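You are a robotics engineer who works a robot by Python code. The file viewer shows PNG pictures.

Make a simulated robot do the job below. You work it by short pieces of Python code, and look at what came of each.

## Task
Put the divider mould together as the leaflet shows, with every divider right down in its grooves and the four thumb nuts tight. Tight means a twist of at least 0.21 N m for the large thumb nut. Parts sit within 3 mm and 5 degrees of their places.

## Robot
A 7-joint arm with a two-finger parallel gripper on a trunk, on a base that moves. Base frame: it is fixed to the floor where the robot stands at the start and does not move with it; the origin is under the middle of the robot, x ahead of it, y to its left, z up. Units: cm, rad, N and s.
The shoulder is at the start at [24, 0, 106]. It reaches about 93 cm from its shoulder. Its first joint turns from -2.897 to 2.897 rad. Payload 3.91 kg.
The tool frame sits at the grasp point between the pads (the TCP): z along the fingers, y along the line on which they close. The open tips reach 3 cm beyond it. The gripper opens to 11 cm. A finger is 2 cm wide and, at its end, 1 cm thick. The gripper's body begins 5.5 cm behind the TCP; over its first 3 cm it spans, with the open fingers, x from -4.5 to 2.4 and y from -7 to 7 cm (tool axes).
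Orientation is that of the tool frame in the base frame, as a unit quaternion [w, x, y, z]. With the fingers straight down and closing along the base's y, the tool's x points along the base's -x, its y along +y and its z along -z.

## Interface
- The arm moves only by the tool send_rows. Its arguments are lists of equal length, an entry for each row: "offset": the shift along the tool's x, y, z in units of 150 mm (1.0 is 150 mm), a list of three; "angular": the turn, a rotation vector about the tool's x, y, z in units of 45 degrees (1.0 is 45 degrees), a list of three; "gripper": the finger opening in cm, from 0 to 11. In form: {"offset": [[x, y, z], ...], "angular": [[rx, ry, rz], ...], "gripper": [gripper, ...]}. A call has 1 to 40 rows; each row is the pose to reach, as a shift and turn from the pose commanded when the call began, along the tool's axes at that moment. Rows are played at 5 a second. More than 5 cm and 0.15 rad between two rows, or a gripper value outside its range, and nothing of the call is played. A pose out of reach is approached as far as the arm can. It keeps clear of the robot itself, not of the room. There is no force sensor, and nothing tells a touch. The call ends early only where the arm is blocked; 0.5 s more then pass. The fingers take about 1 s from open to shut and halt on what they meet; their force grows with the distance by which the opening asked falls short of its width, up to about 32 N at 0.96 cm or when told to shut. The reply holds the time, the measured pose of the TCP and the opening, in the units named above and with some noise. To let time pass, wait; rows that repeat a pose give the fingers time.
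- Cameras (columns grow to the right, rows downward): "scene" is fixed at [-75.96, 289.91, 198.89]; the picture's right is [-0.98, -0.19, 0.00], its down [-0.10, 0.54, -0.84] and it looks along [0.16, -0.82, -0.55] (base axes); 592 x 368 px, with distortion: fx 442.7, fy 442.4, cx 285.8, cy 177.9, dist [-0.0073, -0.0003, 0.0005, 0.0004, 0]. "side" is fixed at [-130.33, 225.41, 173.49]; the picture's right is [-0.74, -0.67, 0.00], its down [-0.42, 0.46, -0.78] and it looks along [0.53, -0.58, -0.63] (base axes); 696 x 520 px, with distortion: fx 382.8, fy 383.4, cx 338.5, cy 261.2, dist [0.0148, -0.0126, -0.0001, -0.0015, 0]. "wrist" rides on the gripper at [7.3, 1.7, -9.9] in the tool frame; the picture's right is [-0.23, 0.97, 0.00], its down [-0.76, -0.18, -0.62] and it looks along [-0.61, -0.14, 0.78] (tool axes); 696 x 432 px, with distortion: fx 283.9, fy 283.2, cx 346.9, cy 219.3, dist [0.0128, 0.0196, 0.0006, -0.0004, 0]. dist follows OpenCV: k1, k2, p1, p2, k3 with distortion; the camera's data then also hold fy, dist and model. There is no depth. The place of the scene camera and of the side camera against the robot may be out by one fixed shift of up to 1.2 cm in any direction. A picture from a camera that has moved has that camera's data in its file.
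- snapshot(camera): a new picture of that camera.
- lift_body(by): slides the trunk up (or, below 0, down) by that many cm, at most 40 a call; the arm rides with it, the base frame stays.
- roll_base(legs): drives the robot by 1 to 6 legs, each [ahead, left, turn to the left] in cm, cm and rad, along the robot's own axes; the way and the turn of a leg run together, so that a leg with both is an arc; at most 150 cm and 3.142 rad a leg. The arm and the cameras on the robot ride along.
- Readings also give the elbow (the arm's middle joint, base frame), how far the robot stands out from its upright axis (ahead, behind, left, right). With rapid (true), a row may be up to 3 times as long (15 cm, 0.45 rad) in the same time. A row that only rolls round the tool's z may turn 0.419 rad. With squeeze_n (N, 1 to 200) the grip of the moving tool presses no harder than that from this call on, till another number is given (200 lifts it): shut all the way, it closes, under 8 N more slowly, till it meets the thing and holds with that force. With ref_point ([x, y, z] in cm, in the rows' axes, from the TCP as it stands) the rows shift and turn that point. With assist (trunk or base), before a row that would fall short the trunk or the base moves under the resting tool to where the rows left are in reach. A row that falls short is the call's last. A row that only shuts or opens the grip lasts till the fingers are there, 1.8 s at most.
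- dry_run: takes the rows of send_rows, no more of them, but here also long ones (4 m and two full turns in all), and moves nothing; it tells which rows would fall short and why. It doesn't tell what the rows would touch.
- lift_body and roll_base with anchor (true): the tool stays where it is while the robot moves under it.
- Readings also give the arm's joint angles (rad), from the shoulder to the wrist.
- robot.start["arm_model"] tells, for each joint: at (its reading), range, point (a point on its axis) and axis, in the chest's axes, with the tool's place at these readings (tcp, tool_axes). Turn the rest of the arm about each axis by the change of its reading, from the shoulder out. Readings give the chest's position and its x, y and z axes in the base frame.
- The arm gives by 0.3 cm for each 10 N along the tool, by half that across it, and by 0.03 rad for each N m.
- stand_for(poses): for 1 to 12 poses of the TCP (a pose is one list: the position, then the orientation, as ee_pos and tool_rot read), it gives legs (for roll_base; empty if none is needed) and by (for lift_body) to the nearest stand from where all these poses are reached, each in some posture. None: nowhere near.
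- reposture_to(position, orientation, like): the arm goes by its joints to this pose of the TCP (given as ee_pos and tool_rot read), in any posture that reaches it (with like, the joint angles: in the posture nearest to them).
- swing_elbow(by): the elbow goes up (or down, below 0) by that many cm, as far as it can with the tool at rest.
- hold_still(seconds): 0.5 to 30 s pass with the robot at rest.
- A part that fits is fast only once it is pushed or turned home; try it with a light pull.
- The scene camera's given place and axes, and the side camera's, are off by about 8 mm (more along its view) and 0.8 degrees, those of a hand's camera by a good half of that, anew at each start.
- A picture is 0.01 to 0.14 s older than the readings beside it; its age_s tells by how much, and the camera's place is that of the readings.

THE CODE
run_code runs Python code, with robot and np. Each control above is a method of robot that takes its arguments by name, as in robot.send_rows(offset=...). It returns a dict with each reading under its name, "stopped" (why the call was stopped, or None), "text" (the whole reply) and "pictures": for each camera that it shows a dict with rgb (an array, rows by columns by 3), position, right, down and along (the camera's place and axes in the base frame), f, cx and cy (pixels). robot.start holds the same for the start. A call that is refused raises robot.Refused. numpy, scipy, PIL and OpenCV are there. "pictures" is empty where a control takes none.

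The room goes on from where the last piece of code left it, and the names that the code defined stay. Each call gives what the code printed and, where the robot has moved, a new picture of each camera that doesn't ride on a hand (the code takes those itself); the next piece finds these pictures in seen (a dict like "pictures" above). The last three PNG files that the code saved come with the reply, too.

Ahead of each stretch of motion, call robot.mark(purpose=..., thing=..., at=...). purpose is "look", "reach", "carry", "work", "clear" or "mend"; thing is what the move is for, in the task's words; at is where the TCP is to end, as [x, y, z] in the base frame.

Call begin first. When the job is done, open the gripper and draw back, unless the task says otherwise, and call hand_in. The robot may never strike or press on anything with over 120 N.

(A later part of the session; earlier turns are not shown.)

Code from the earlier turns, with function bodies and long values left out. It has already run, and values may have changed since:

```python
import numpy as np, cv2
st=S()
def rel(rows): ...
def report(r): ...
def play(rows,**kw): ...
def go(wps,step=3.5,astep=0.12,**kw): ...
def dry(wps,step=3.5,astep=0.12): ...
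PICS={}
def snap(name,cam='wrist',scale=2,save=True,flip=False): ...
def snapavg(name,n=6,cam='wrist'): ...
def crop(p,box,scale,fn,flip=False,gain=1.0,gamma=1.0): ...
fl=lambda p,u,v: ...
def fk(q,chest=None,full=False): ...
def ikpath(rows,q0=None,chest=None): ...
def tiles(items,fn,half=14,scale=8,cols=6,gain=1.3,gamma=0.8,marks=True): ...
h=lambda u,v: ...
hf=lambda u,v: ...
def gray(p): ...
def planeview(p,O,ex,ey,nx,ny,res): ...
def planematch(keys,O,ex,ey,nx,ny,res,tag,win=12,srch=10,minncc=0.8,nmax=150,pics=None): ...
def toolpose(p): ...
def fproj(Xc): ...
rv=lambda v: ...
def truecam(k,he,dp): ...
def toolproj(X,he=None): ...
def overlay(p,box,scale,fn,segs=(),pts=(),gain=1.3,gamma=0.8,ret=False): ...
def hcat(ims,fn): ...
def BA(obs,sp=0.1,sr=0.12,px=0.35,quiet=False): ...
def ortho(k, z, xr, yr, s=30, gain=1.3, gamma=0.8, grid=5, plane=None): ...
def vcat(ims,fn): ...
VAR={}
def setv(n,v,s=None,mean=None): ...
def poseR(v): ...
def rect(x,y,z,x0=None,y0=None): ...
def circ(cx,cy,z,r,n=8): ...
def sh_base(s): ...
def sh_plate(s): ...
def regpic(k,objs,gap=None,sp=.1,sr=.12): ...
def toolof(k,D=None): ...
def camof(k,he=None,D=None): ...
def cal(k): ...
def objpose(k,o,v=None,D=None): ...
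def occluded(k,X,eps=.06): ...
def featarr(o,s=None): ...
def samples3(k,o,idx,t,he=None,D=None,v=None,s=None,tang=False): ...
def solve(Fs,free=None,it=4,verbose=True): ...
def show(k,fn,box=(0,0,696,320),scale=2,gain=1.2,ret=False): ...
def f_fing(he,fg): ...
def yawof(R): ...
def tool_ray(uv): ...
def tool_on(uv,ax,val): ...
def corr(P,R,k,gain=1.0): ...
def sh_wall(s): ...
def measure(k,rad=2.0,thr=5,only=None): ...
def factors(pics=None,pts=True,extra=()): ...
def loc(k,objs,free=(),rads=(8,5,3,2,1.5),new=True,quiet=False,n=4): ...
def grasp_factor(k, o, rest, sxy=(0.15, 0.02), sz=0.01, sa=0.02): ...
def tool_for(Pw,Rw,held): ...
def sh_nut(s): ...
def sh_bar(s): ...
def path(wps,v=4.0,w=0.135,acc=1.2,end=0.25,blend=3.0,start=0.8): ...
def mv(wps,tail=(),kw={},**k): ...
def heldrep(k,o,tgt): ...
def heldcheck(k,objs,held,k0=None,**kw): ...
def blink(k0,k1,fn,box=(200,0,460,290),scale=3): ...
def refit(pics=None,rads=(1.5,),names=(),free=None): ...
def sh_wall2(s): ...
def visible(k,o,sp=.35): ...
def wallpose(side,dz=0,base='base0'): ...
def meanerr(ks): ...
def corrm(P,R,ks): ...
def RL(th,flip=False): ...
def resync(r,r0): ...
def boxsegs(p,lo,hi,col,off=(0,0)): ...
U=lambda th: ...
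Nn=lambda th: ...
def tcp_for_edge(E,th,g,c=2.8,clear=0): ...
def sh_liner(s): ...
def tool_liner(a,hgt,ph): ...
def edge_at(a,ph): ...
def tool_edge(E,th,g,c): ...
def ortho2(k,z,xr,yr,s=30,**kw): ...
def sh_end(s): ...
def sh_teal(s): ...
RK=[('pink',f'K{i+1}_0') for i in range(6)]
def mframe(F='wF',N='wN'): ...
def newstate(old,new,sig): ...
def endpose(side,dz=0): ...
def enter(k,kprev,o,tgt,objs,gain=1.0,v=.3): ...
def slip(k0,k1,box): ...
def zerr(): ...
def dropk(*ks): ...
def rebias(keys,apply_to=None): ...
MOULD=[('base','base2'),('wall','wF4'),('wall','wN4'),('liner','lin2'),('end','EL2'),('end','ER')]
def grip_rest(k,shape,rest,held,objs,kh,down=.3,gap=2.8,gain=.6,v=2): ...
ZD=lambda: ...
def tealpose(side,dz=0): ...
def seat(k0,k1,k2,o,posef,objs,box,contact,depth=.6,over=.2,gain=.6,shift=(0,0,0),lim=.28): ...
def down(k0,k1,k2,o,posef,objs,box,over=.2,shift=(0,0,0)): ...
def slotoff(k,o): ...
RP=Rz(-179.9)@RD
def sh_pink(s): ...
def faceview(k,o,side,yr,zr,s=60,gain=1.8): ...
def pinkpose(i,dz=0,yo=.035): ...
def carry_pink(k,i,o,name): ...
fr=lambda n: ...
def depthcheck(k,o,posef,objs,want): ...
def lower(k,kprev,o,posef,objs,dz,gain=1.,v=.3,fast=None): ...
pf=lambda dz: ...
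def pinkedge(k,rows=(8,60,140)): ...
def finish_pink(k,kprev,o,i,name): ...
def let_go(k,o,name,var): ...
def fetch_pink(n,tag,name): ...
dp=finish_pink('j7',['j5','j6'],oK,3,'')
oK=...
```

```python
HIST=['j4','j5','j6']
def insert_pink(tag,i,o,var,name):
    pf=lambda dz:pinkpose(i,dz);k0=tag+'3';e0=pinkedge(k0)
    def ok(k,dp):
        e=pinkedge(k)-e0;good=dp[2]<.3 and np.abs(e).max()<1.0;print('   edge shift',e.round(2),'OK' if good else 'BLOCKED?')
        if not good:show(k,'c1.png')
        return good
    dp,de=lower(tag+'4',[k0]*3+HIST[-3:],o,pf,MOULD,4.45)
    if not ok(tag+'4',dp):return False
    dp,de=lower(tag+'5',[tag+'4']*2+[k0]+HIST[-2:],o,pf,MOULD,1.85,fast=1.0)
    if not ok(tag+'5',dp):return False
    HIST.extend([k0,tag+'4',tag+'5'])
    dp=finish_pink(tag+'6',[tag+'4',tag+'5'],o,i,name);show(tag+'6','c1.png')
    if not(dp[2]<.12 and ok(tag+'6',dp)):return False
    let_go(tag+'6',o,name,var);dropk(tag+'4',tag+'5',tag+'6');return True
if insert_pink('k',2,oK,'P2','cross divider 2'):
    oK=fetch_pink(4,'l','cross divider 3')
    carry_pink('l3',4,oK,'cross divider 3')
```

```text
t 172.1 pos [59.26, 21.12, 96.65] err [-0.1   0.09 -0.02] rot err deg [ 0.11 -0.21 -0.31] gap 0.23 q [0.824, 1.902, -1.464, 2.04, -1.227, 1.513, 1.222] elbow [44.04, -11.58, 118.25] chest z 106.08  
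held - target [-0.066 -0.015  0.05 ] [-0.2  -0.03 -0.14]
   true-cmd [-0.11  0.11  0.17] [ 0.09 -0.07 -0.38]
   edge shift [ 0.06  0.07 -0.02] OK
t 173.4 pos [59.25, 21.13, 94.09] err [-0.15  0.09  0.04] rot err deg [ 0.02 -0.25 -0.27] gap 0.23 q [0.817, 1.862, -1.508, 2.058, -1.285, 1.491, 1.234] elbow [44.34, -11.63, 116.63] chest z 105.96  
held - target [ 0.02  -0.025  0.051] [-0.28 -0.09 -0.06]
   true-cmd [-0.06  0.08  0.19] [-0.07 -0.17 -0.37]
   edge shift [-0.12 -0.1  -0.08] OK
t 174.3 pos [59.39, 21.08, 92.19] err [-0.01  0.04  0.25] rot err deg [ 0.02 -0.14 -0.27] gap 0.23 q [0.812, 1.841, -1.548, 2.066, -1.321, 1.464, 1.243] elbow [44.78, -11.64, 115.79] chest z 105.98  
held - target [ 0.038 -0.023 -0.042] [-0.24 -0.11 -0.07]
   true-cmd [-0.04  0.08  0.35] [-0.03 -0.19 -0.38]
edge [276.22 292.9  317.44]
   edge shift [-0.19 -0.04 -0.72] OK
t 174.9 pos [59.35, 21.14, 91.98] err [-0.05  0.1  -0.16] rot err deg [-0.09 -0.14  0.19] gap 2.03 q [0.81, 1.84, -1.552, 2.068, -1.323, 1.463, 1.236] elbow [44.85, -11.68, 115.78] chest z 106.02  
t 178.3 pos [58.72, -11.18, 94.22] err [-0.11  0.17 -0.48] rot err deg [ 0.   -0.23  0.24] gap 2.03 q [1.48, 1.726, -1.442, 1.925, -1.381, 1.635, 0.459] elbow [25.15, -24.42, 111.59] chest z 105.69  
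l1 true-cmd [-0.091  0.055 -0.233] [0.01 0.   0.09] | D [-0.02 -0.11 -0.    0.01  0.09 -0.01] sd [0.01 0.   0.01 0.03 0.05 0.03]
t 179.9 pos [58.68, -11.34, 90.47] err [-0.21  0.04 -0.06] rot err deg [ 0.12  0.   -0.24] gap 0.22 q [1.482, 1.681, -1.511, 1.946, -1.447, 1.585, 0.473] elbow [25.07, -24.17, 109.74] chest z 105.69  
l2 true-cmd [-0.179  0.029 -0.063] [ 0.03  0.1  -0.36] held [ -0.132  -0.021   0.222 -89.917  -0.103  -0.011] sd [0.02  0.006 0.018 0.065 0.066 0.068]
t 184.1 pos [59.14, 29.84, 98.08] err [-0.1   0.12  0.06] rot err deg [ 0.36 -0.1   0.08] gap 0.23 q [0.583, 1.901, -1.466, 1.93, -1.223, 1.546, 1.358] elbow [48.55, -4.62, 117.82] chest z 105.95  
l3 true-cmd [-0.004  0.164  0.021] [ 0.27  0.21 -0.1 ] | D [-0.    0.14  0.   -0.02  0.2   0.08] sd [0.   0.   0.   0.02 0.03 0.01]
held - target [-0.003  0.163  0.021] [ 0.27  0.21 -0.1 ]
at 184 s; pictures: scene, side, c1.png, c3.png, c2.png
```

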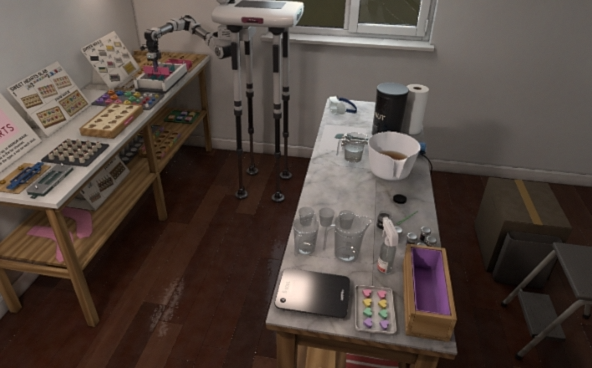

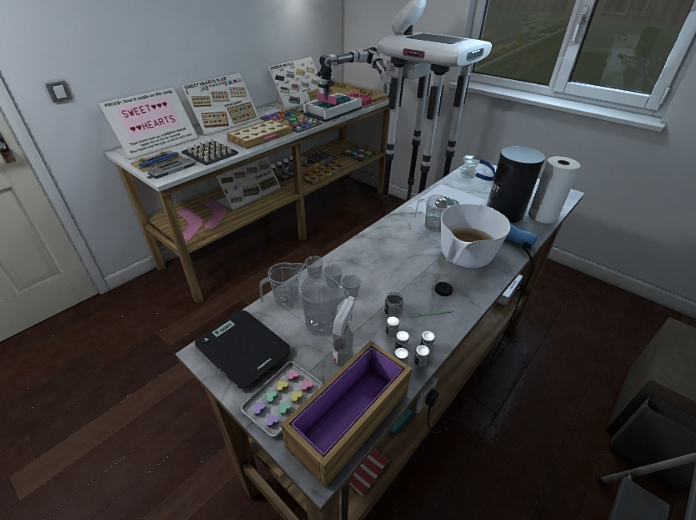

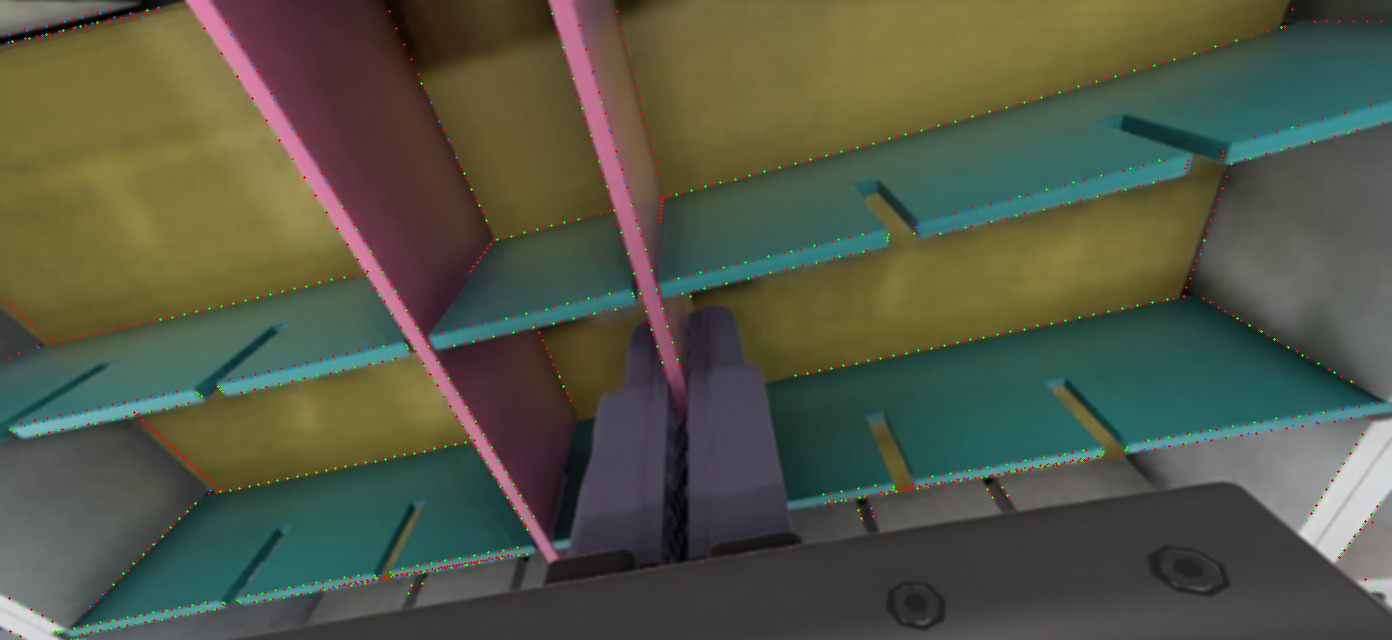

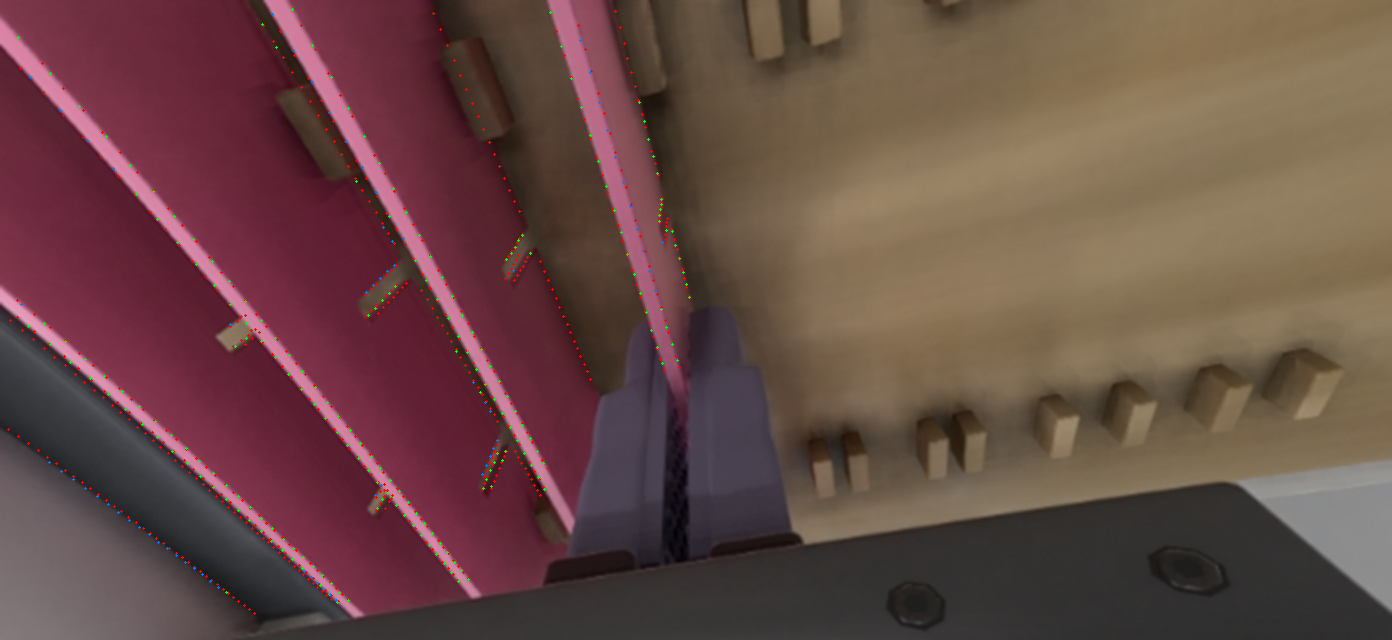

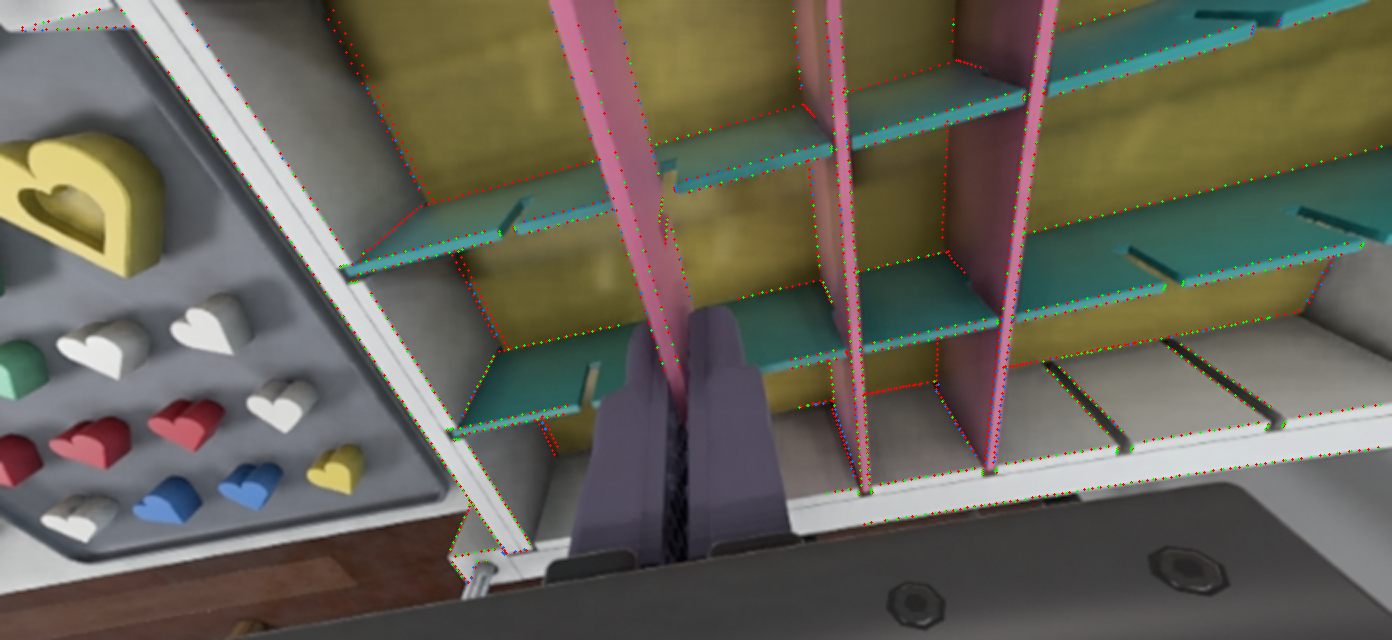

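```python
if insert_pink('l',4,oK,'P4','cross divider 3'):
    oK=fetch_pink(3,'m','cross divider 4')
    carry_pink('m3',5,oK,'cross divider 4')
```

```text
t 185.2 pos [59.18, 29.64, 96.64] err [-0.09  0.06  0.01] rot err deg [-0.03 -0.02 -0.12] gap 0.23 q [0.581, 1.878, -1.487, 1.948, -1.255, 1.536, 1.37] elbow [48.96, -5.06, 117.3] chest z 105.98  
held - target [-0.043 -0.043 -0.067] [-0.15  0.05 -0.09]
   true-cmd [-0.07  0.09  0.02] [ 0.04  0.13 -0.29]
   edge shift [-0.04 -0.04  0.01] OK
t 186.6 pos [59.38, 29.78, 94.05] err [0.08 0.17 0.01] rot err deg [-0.14 -0.06 -0.21] gap 0.23 q [0.574, 1.852, -1.534, 1.96, -1.297, 1.501, 1.379] elbow [49.29, -4.81, 116.31] chest z 105.98  
held - target [0.043 0.078 0.   ] [-0.26 -0.01 -0.07]
   true-cmd [-0.02  0.18  0.08] [-0.18  0.04 -0.36]
   edge shift [-0.2  -0.06 -0.01] OK
t 187.5 pos [59.38, 29.69, 92.21] err [0.08 0.08 0.21] rot err deg [-0.14 -0.06 -0.21] gap 0.23 q [0.571, 1.831, -1.569, 1.969, -1.33, 1.477, 1.384] elbow [49.55, -5.26, 115.38] chest z 105.99  
held - target [0.076 0.003 0.08 ] [-0.32  0.17 -0.02]
   true-cmd [0.01 0.11 0.35] [-0.25  0.22 -0.31]
edge [276.15 292.72 317.58]
   edge shift [-0.23 -0.12 -0.42] OK
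t 188.1 pos [59.38, 29.7, 92.2] err [0.08 0.09 0.  ] rot err deg [-0.14 -0.06 -0.21] gap 2.03 q [0.571, 1.831, -1.569, 1.97, -1.33, 1.475, 1.384] elbow [49.55, -5.26, 115.38] chest z 105.97  
t 191.7 pos [58.87, -7.84, 94.6] err [ 0.04  0.12 -0.1 ] rot err deg [0.   0.   0.24] gap 2.03 q [1.433, 1.695, -1.405, 1.974, -1.391, 1.672, 0.559] elbow [26.93, -23.93, 111.08] chest z 105.81  
m1 true-cmd [-0.104 -0.     0.058] [ 0.23 -0.05 -0.02] | D [-0.07 -0.11  0.13  0.2   0.   -0.09] sd [0.01 0.01 0.01 0.04 0.06 0.03]
t 193.6 pos [58.77, -7.76, 90.23] err [-0.13  0.19 -0.13] rot err deg [0.25 0.09 0.06] gap 0.24 q [1.435, 1.644, -1.487, 1.995, -1.468, 1.618, 0.564] elbow [26.72, -24.03, 108.55] chest z 105.81  
m2 true-cmd [-0.019  0.066 -0.01 ] [ 0.11 -0.01 -0.1 ] held [  0.049  -0.013   0.344 -89.959  -0.019   0.027] sd [0.021 0.006 0.018 0.065 0.069 0.07 ]
t 198.0 pos [59.37, 34.21, 97.78] err [-0.02  0.2  -0.12] rot err deg [ 0.09  0.1  -0.08] gap 0.24 q [0.45, 1.864, -1.466, 1.854, -1.26, 1.585, 1.417] elbow [50.62, -0.88, 116.66] chest z 106.16  
m3 true-cmd [-0.045  0.229  0.017] [ 0.    0.06 -0.04] | D [-0.07 -0.02 -0.01  0.13 -0.1   0.1 ] sd [0.   0.01 0.01 0.03 0.03 0.01]
held - target [-0.045  0.229  0.017] [ 0.    0.06 -0.04]
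at 198 s; pictures: scene, side, c1.png, c3.png, c2.png
```

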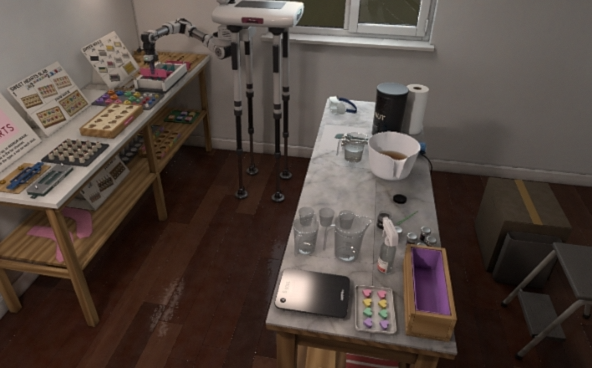

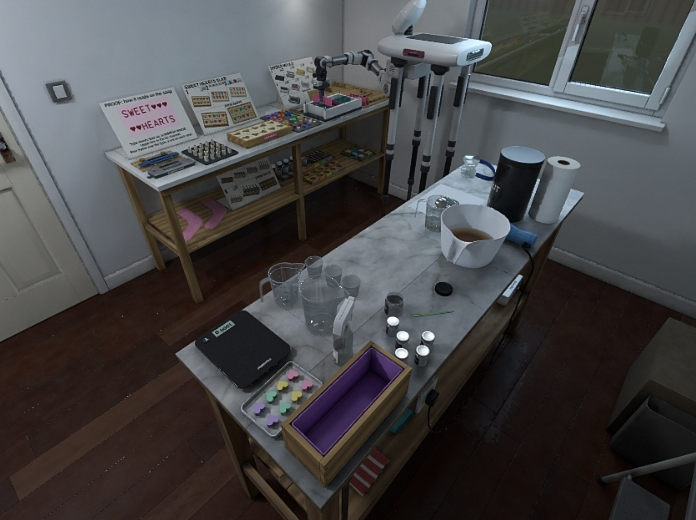

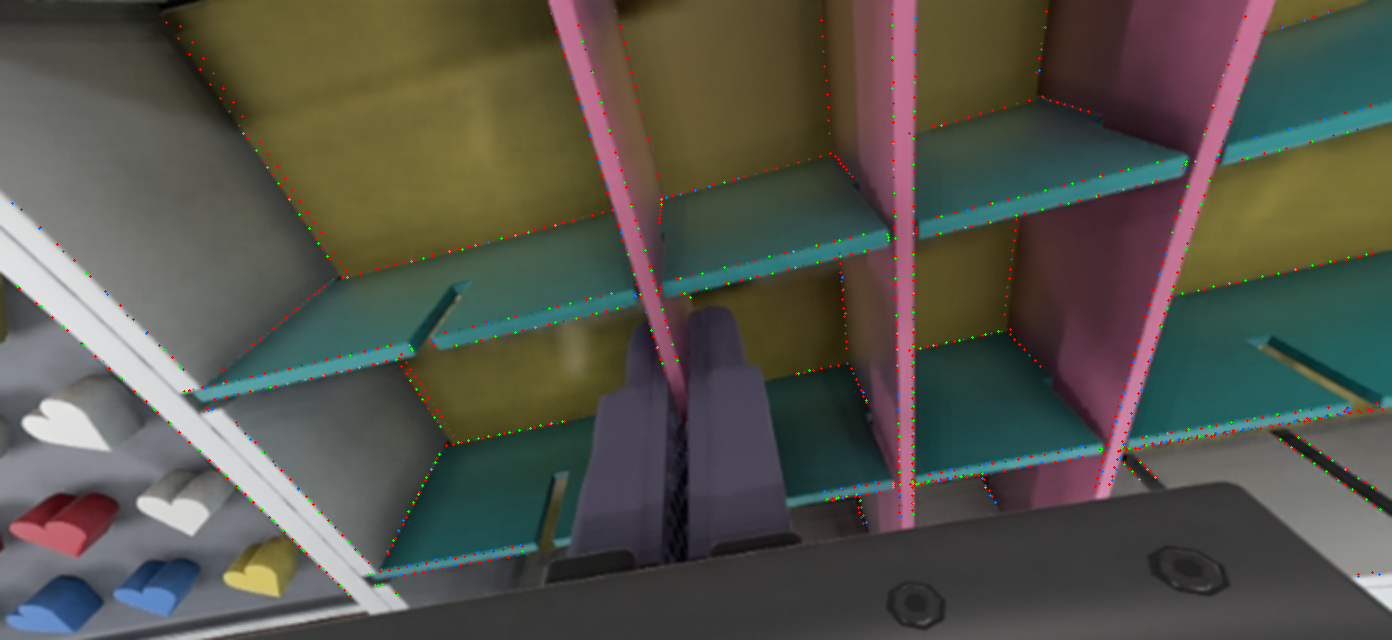

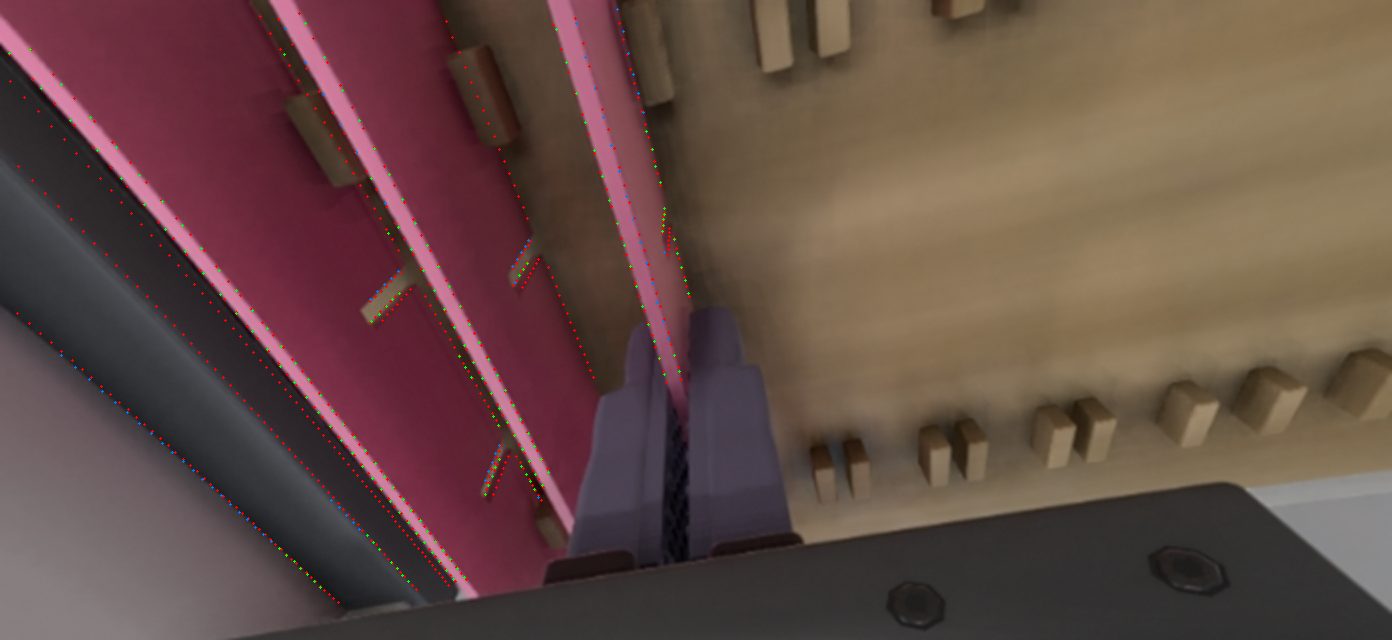

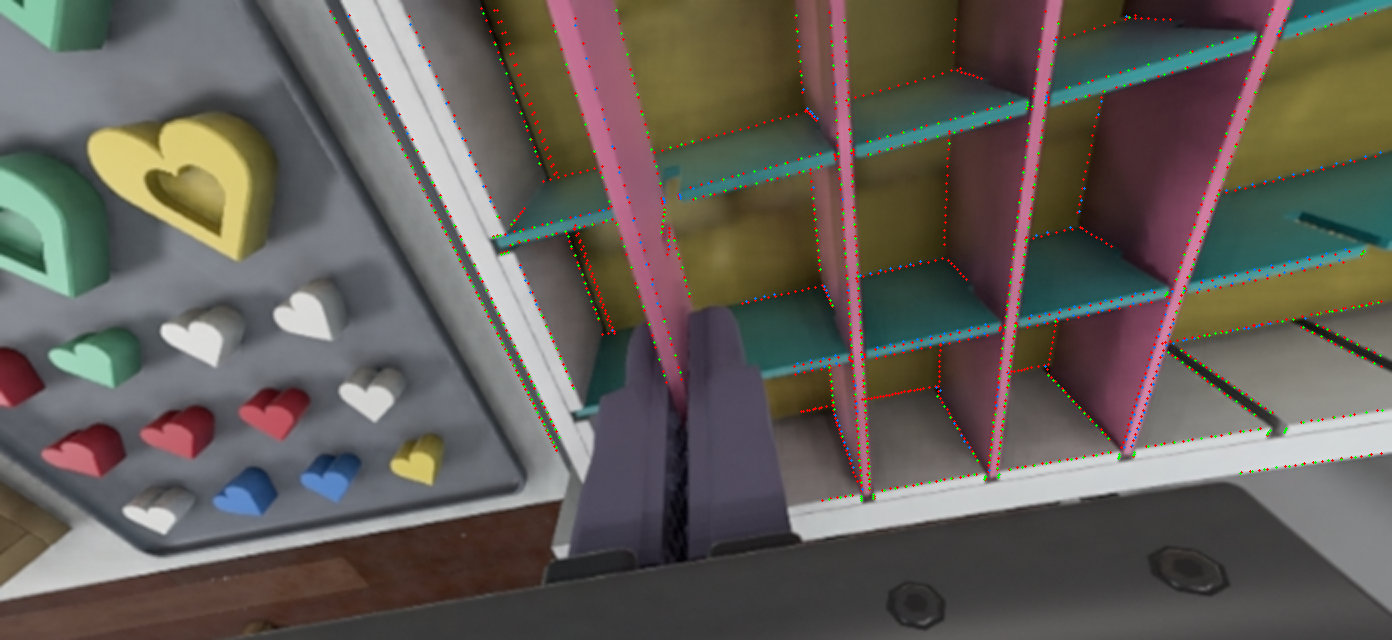

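```python
if insert_pink('m',5,oK,'P5','cross divider 4'):
    oK=fetch_pink(2,'n','cross divider 5')
    carry_pink('n3',1,oK,'cross divider 5')
```

```text
t 199.1 pos [59.43, 34.08, 96.56] err [ 0.    0.26 -0.01] rot err deg [ 0.11  0.19 -0.11] gap 0.24 q [0.459, 1.848, -1.487, 1.869, -1.279, 1.566, 1.419] elbow [50.7, -1.36, 116.1] chest z 106.16  
held - target [-0.009 -0.039  0.085] [0.09 0.01 0.  ]
   true-cmd [-0.05  0.15  0.11] [ 0.12  0.1  -0.14]
   edge shift [ 0.04 -0.04 -0.02] OK
t 200.5 pos [59.47, 33.93, 93.97] err [0.03 0.08 0.04] rot err deg [ 0.1   0.07 -0.16] gap 0.24 q [0.457, 1.82, -1.531, 1.89, -1.319, 1.529, 1.429] elbow [51.23, -1.17, 114.94] chest z 106.16  
held - target [-0.006 -0.071  0.009] [0.02 0.09 0.01]
   true-cmd [-0.05  0.09  0.08] [ 0.04  0.17 -0.19]
   edge shift [-0.2  -0.2   0.05] OK
t 201.4 pos [59.54, 33.88, 92.03] err [0.1  0.03 0.2 ] rot err deg [ 0.1   0.18 -0.16] gap 0.24 q [0.454, 1.799, -1.564, 1.901, -1.351, 1.503, 1.435] elbow [51.25, -1.42, 114.16] chest z 106.18  
held - target [-0.042 -0.067 -0.057] [ 0.03  0.24 -0.08]
   true-cmd [-0.09  0.09  0.26] [ 0.05  0.33 -0.27]
edge [275.17 291.73 316.83]
   edge shift [-0.19 -0.16 -0.34] OK
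t 202.2 pos [59.48, 33.94, 92.06] err [0.04 0.09 0.03] rot err deg [ 0.22 -0.16 -0.16] gap 2.02 q [0.456, 1.799, -1.562, 1.901, -1.353, 1.501, 1.435] elbow [51.61, -1.47, 114.37] chest z 106.16  
t 206.0 pos [58.82, -4.49, 94.76] err [-0.01  0.06  0.06] rot err deg [ 0.11 -0.23 -0.21] gap 2.02 q [1.389, 1.703, -1.408, 2.021, -1.381, 1.653, 0.654] elbow [28.36, -23.61, 111.34] chest z 106.12  
n1 true-cmd [-0.068  0.03   0.105] [ 0.34  0.05 -0.01] | D [ 0.    0.01 -0.16  0.08  0.15  0.35] sd [0.01 0.01 0.01 0.03 0.05 0.03]
t 207.6 pos [58.83, -4.38, 90.34] err [-0.04  0.19  0.02] rot err deg [-0.14 -0.09 -0.35] gap 0.23 q [1.389, 1.656, -1.497, 2.047, -1.466, 1.597, 0.667] elbow [28.38, -23.54, 109.53] chest z 106.12  
n2 true-cmd [-0.082  0.081  0.014] [ 0.02 -0.03 -0.1 ] held [ -0.036  -0.01    0.348 -89.936   0.057  -0.111] sd [0.023 0.006 0.021 0.065 0.101 0.072]
t 210.9 pos [59.39, 17.06, 97.55] err [-0.05  0.19 -0.35] rot err deg [0.34 0.06 0.06] gap 0.21 q [0.93, 1.868, -1.407, 2.054, -1.23, 1.571, 1.143] elbow [41.66, -14.43, 116.74] chest z 105.89  
n3 true-cmd [-0.058  0.127  0.018] [0.24 0.13 0.02] | D [ 0.14 -0.06  0.27 -0.    0.06  0.02] sd [0.   0.   0.   0.02 0.03 0.01]
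held - target [-0.058  0.126  0.017] [0.24 0.13 0.02]
at 211 s; pictures: scene, side, c1.png, c3.png, c2.png
```

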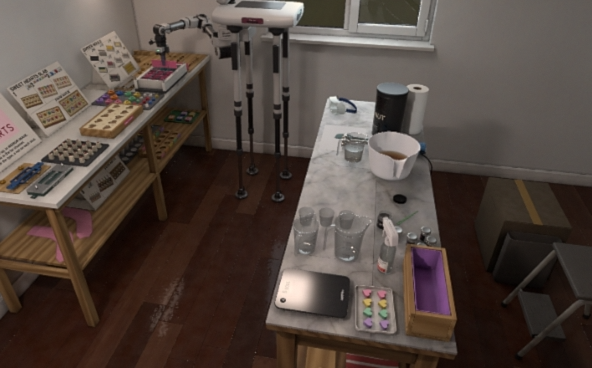

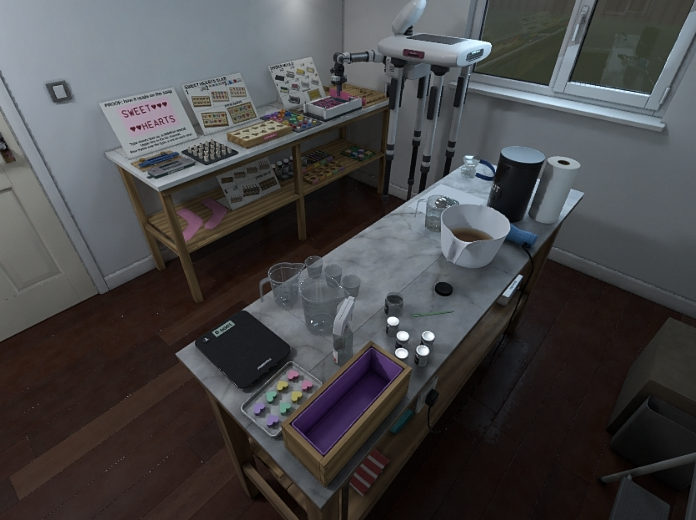

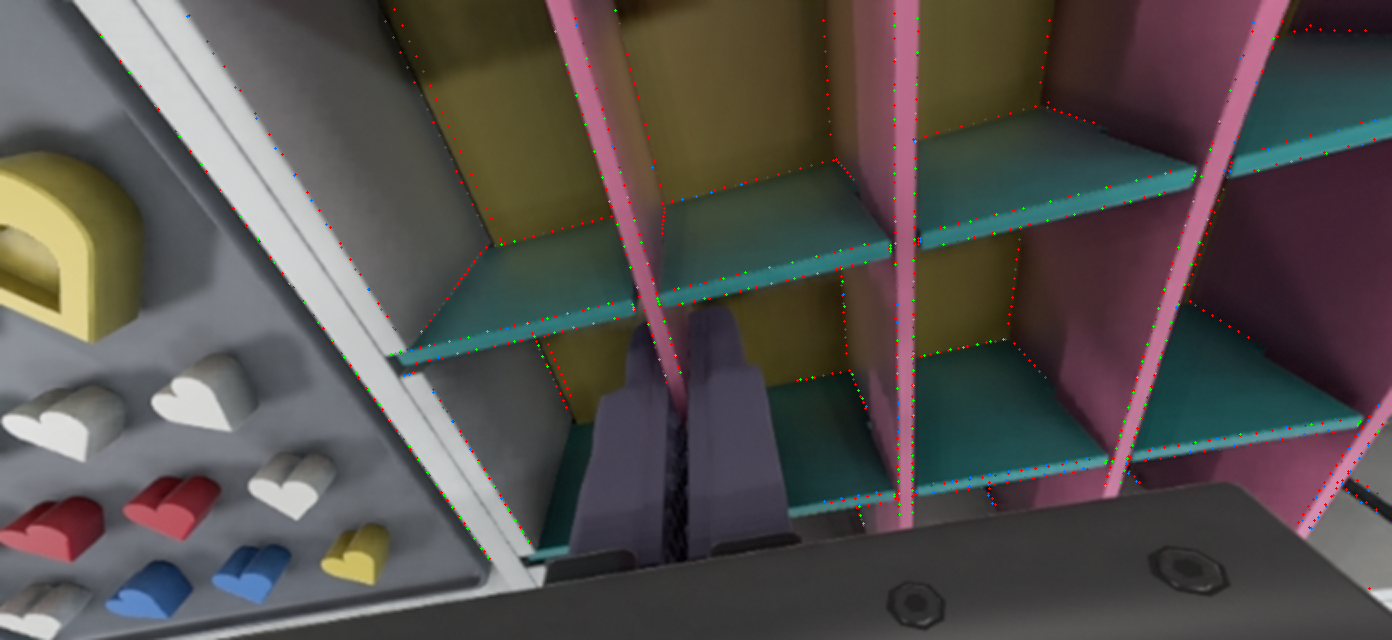

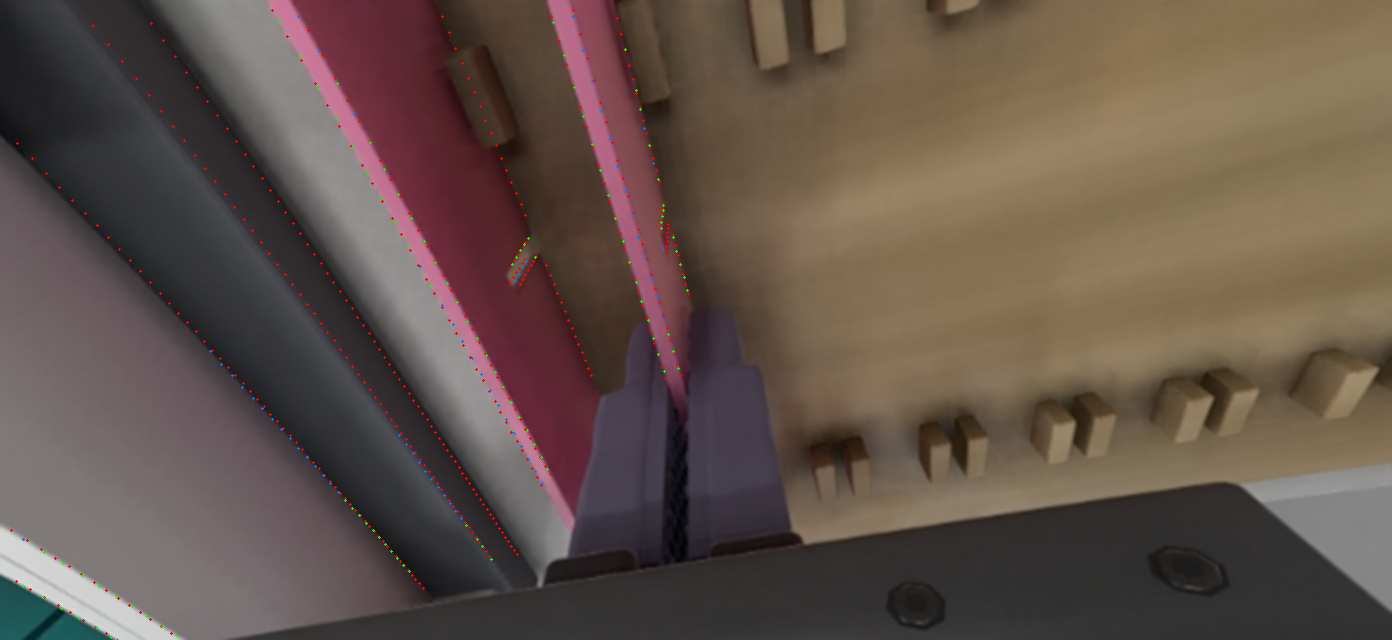

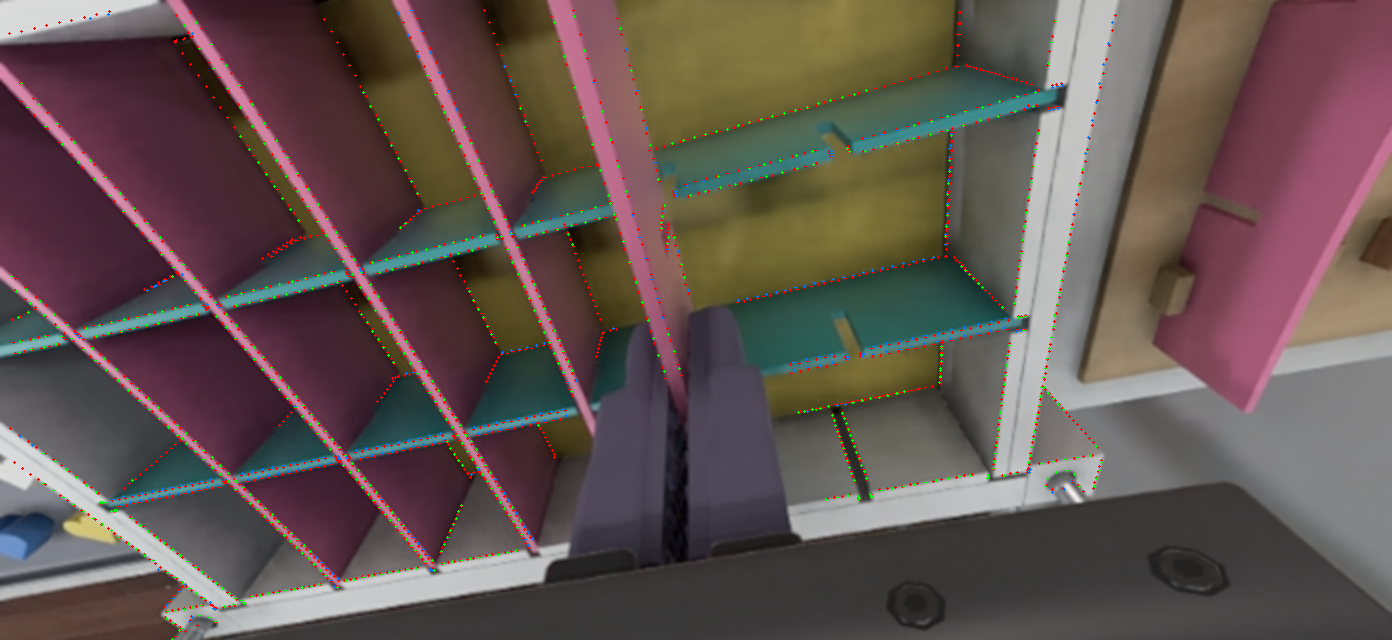

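```python
def refresh(k,o,tag,idx=(6,7),sig=(.05,.04,.01,.12,.02,.5)):
    fr=[]
    for j in idx:
        s,n=MOULD[j];n2=n.split('#')[0]+'#'+tag;setv(n2,VAR[n],sig);MOULD[j]=(s,n2);fr.append(n2)
    loc(k,MOULD+([o] if o else []),fr,new=False,rads=(3,2,1.5))
refresh('n3',oK,'n',idx=(6,7,8,9,10,11));heldrep('n3',oK,pinkpose(1,5.75))
if insert_pink('n',1,oK,'P1','cross divider 5'):
    oK=fetch_pink(1,'o','cross divider 6')
    carry_pink('o3',0,oK,'cross divider 6')
```

```text
n3 true-cmd [-0.014  0.128  0.011] [0.23 0.22 0.01] | D [ 0.18 -0.06  0.26 -0.02  0.15  0.  ] sd [0.01 0.01 0.01 0.02 0.04 0.02]
   TN#n [56.673 23.259 92.497  0.458 -0.057  0.48 ] sd [0.008 0.01  0.009 0.029 0.02  0.223]
   TF#n [62.332 23.36  92.5    0.465  0.01   0.094] sd [0.005 0.011 0.008 0.023 0.019 0.168]
   P3#n [59.435 25.406 92.493 90.677 -0.001 -0.288] sd [0.021 0.012 0.01  0.07  0.02  0.183]
   P2#n [59.483 21.132 92.495 90.446 -0.002 -0.137] sd [0.05  0.012 0.01  0.087 0.02  0.196]
   P4#n [59.45  29.714 92.493 90.341 -0.    -0.293] sd [0.05  0.014 0.01  0.075 0.02  0.19 ]
   P5#n [59.308 33.938 92.493 90.338 -0.003 -0.084] sd [0.019 0.016 0.01  0.095 0.02  0.485]
held - target [-0.088  0.126  0.011] [0.23 0.22 0.01]
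t 212.1 pos [59.4, 16.75, 96.47] err [-0.15  0.02 -0.09] rot err deg [-0.09 -0.35  0.01] gap 0.21 q [0.934, 1.859, -1.433, 2.068, -1.264, 1.552, 1.147] elbow [41.65, -14.38, 116.61] chest z 105.89  
held - target [ 0.053 -0.027 -0.047] [-0.17 -0.39  0.05]
   true-cmd [ 0.02  0.11 -0.01] [-0.03 -0.23 -0.01]
   edge shift [0.05 0.04 0.06] OK
t 213.5 pos [59.45, 16.9, 93.86] err [-0.08  0.15 -0.1 ] rot err deg [ 0.06 -0.05 -0.01] gap 0.21 q [0.927, 1.831, -1.484, 2.082, -1.307, 1.518, 1.155] elbow [42.03, -14.36, 115.27] chest z 105.89  
held - target [-0.011  0.031  0.003] [ 0.06 -0.05  0.09]
   true-cmd [-0.02  0.15  0.04] [ 0.12 -0.04  0.03]
   edge shift [-0.01  0.02  0.15] OK
t 214.5 pos [59.37, 16.91, 92.1] err [-0.16  0.16  0.19] rot err deg [ 0.06 -0.05 -0.12] gap 0.21 q [0.923, 1.812, -1.522, 2.096, -1.342, 1.492, 1.166] elbow [42.34, -14.81, 114.61] chest z 105.91  
held - target [-0.056  0.059  0.019] [0.09 0.   0.06]
   true-cmd [-0.07  0.18  0.26] [ 0.16  0.01 -0.  ]
edge [275.76 292.29 317.52]
   edge shift [-0.01  0.15  0.11] OK
t 215.2 pos [59.47, 16.95, 91.9] err [-0.06  0.2  -0.21] rot err deg [ 0.06 -0.05 -0.12] gap 2.04 q [0.923, 1.81, -1.524, 2.096, -1.342, 1.491, 1.166] elbow [42.34, -14.81, 114.61] chest z 105.87  
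t 217.9 pos [59.08, -1.09, 94.57] err [ 0.26  0.06 -0.13] rot err deg [ 0.23 -0.23 -0.33] gap 2.04 q [1.335, 1.74, -1.419, 2.054, -1.351, 1.62, 0.74] elbow [30.04, -22.7, 112.26] chest z 105.87  
o1 true-cmd [ 0.161 -0.028 -0.046] [ 0.35 -0.08 -0.4 ] | D [ 0.03 -0.02 -0.06  0.09  0.16 -0.08] sd [0.01 0.01 0.01 0.03 0.05 0.03]
t 219.6 pos [58.53, -1.14, 90.38] err [-0.19 -0.   -0.02] rot err deg [ 0.32 -0.16 -0.02] gap 0.26 q [1.344, 1.693, -1.503, 2.087, -1.431, 1.566, 0.742] elbow [29.9, -22.94, 110.44] chest z 105.87  
o2 true-cmd [-0.08  -0.154  0.101] [ 0.4  -0.02 -0.2 ] held [ -0.184  -0.026   0.171 -89.919  -0.028   0.063] sd [0.021 0.006 0.017 0.065 0.072 0.07 ]
t 222.5 pos [59.18, 12.64, 97.93] err [-0.22  0.07 -0.14] rot err deg [ 0.05 -0.14  0.08] gap 0.24 q [1.045, 1.855, -1.389, 2.072, -1.236, 1.585, 1.049] elbow [38.45, -17.12, 116.71] chest z 105.91  
o3 true-cmd [-0.093  0.009  0.066] [ 0.05 -0.04  0.16] | D [ 0.13 -0.01  0.15 -0.12  0.08  0.  ] sd [0.   0.   0.   0.02 0.03 0.01]
held - target [-0.093  0.01   0.066] [ 0.05 -0.04  0.16]
at 222 s; pictures: scene, side, c1.png, c3.png, c2.png
```

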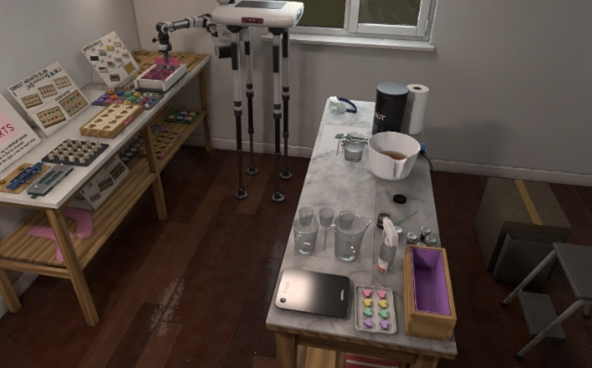

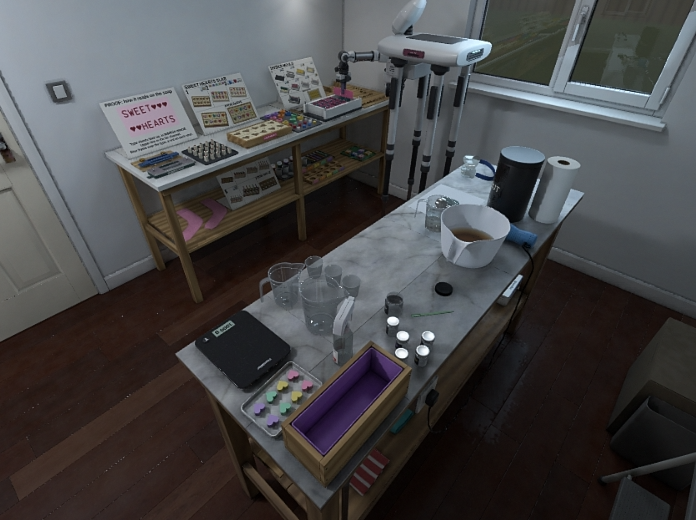

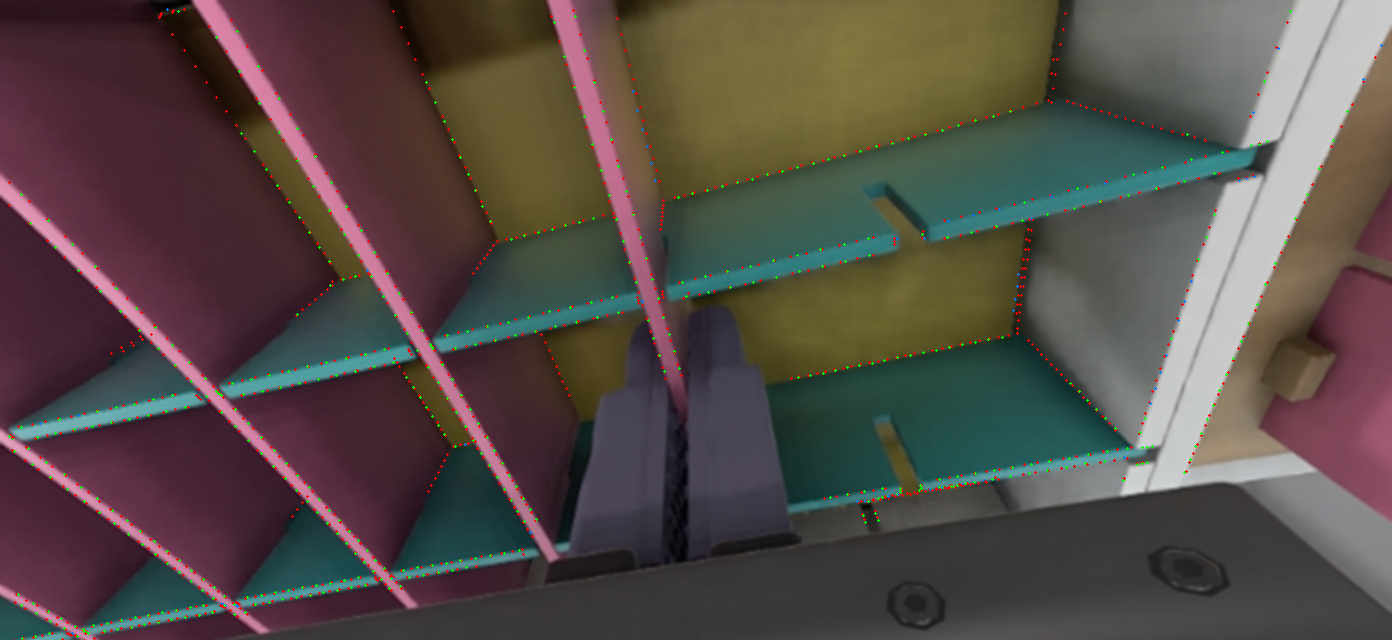

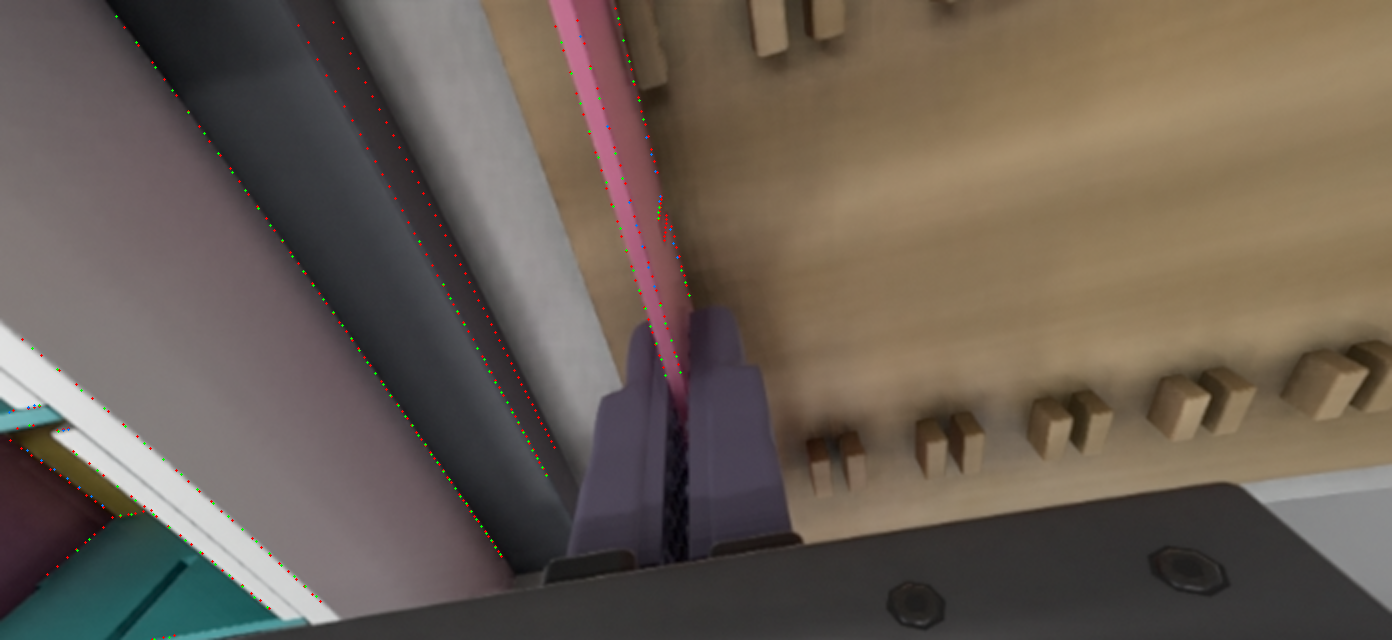

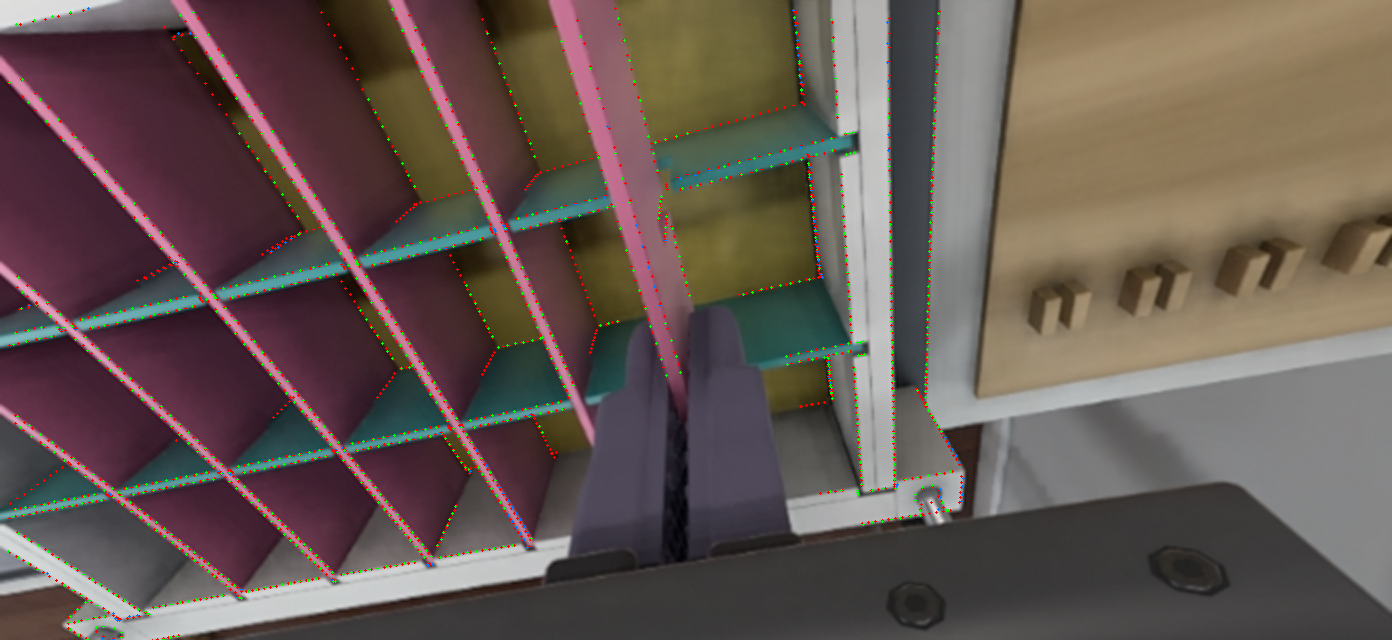

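```python
refresh('o3',oK,'o',idx=(6,7))
ok=insert_pink('o',0,oK,'P0','cross divider 6')
print(ok, st.p, st.g, yawof(st.R))
print([k for k in PICS.keys()][-8:])
```

```text
o3 true-cmd [-0.108  0.009  0.071] [ 0.05 -0.1   0.15] | D [ 0.11 -0.01  0.15 -0.11  0.02 -0.01] sd [0.01 0.   0.01 0.02 0.03 0.01]
   TN#o [56.66  23.302 92.498  0.417 -0.063  0.419] sd [0.008 0.014 0.009 0.031 0.02  0.234]
   TF#o [62.32  23.4   92.5    0.438  0.01   0.014] sd [0.005 0.011 0.009 0.027 0.02  0.203]
t 223.5 pos [59.42, 12.62, 96.6] err [-0.02  0.12 -0.13] rot err deg [ 0.24 -0.2  -0.3 ] gap 0.24 q [1.045, 1.841, -1.417, 2.082, -1.26, 1.566, 1.059] elbow [38.52, -17.26, 116.05] chest z 105.91  
held - target [ 0.014 -0.038  0.036] [ 0.1  -0.09 -0.3 ]
   true-cmd [-0.04  0.03  0.08] [ 0.18 -0.14 -0.22]
   edge shift [-0.13 -0.03 -0.03] OK
t 225.0 pos [59.34, 12.63, 94.09] err [-0.08  0.13 -0.03] rot err deg [ 0.15 -0.27 -0.43] gap 0.24 q [1.04, 1.815, -1.471, 2.101, -1.311, 1.529, 1.07] elbow [39.07, -17.46, 115.15] chest z 105.91  
held - target [ 0.003  0.017 -0.04 ] [ 0.04 -0.07 -0.32]
   true-cmd [-0.04  0.09  0.01] [ 0.14 -0.2  -0.38]
   edge shift [-0.34 -0.36 -0.13] OK
t 225.9 pos [59.27, 12.68, 92.16] err [-0.15  0.18  0.1 ] rot err deg [-0.08 -0.27 -0.09] gap 0.24 q [1.035, 1.796, -1.511, 2.114, -1.349, 1.504, 1.073] elbow [39.37, -17.37, 114.48] chest z 105.93  
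held - target [ 0.008  0.034 -0.023] [ 0.1  -0.06  0.13]
   true-cmd [-0.03  0.1   0.24] [ 0.2  -0.19  0.07]
edge [276.05 292.7  317.77]
   edge shift [-0.2  -0.05 -0.18] OK
t 226.5 pos [59.27, 12.7, 92.16] err [-0.15  0.2  -0.1 ] rot err deg [-0.08 -0.39 -0.09] gap 2.03 q [1.035, 1.796, -1.51, 2.114, -1.349, 1.504, 1.073] elbow [39.37, -17.37, 114.48] chest z 105.91  
True [59.4245309  12.50023634 92.25954086] 2 -179.680571534866
['n5', 'n6', 'o1', 'o2', 'o3', 'o4', 'o5', 'o6']
at 226 s; pictures: scene, side, c1.png
```

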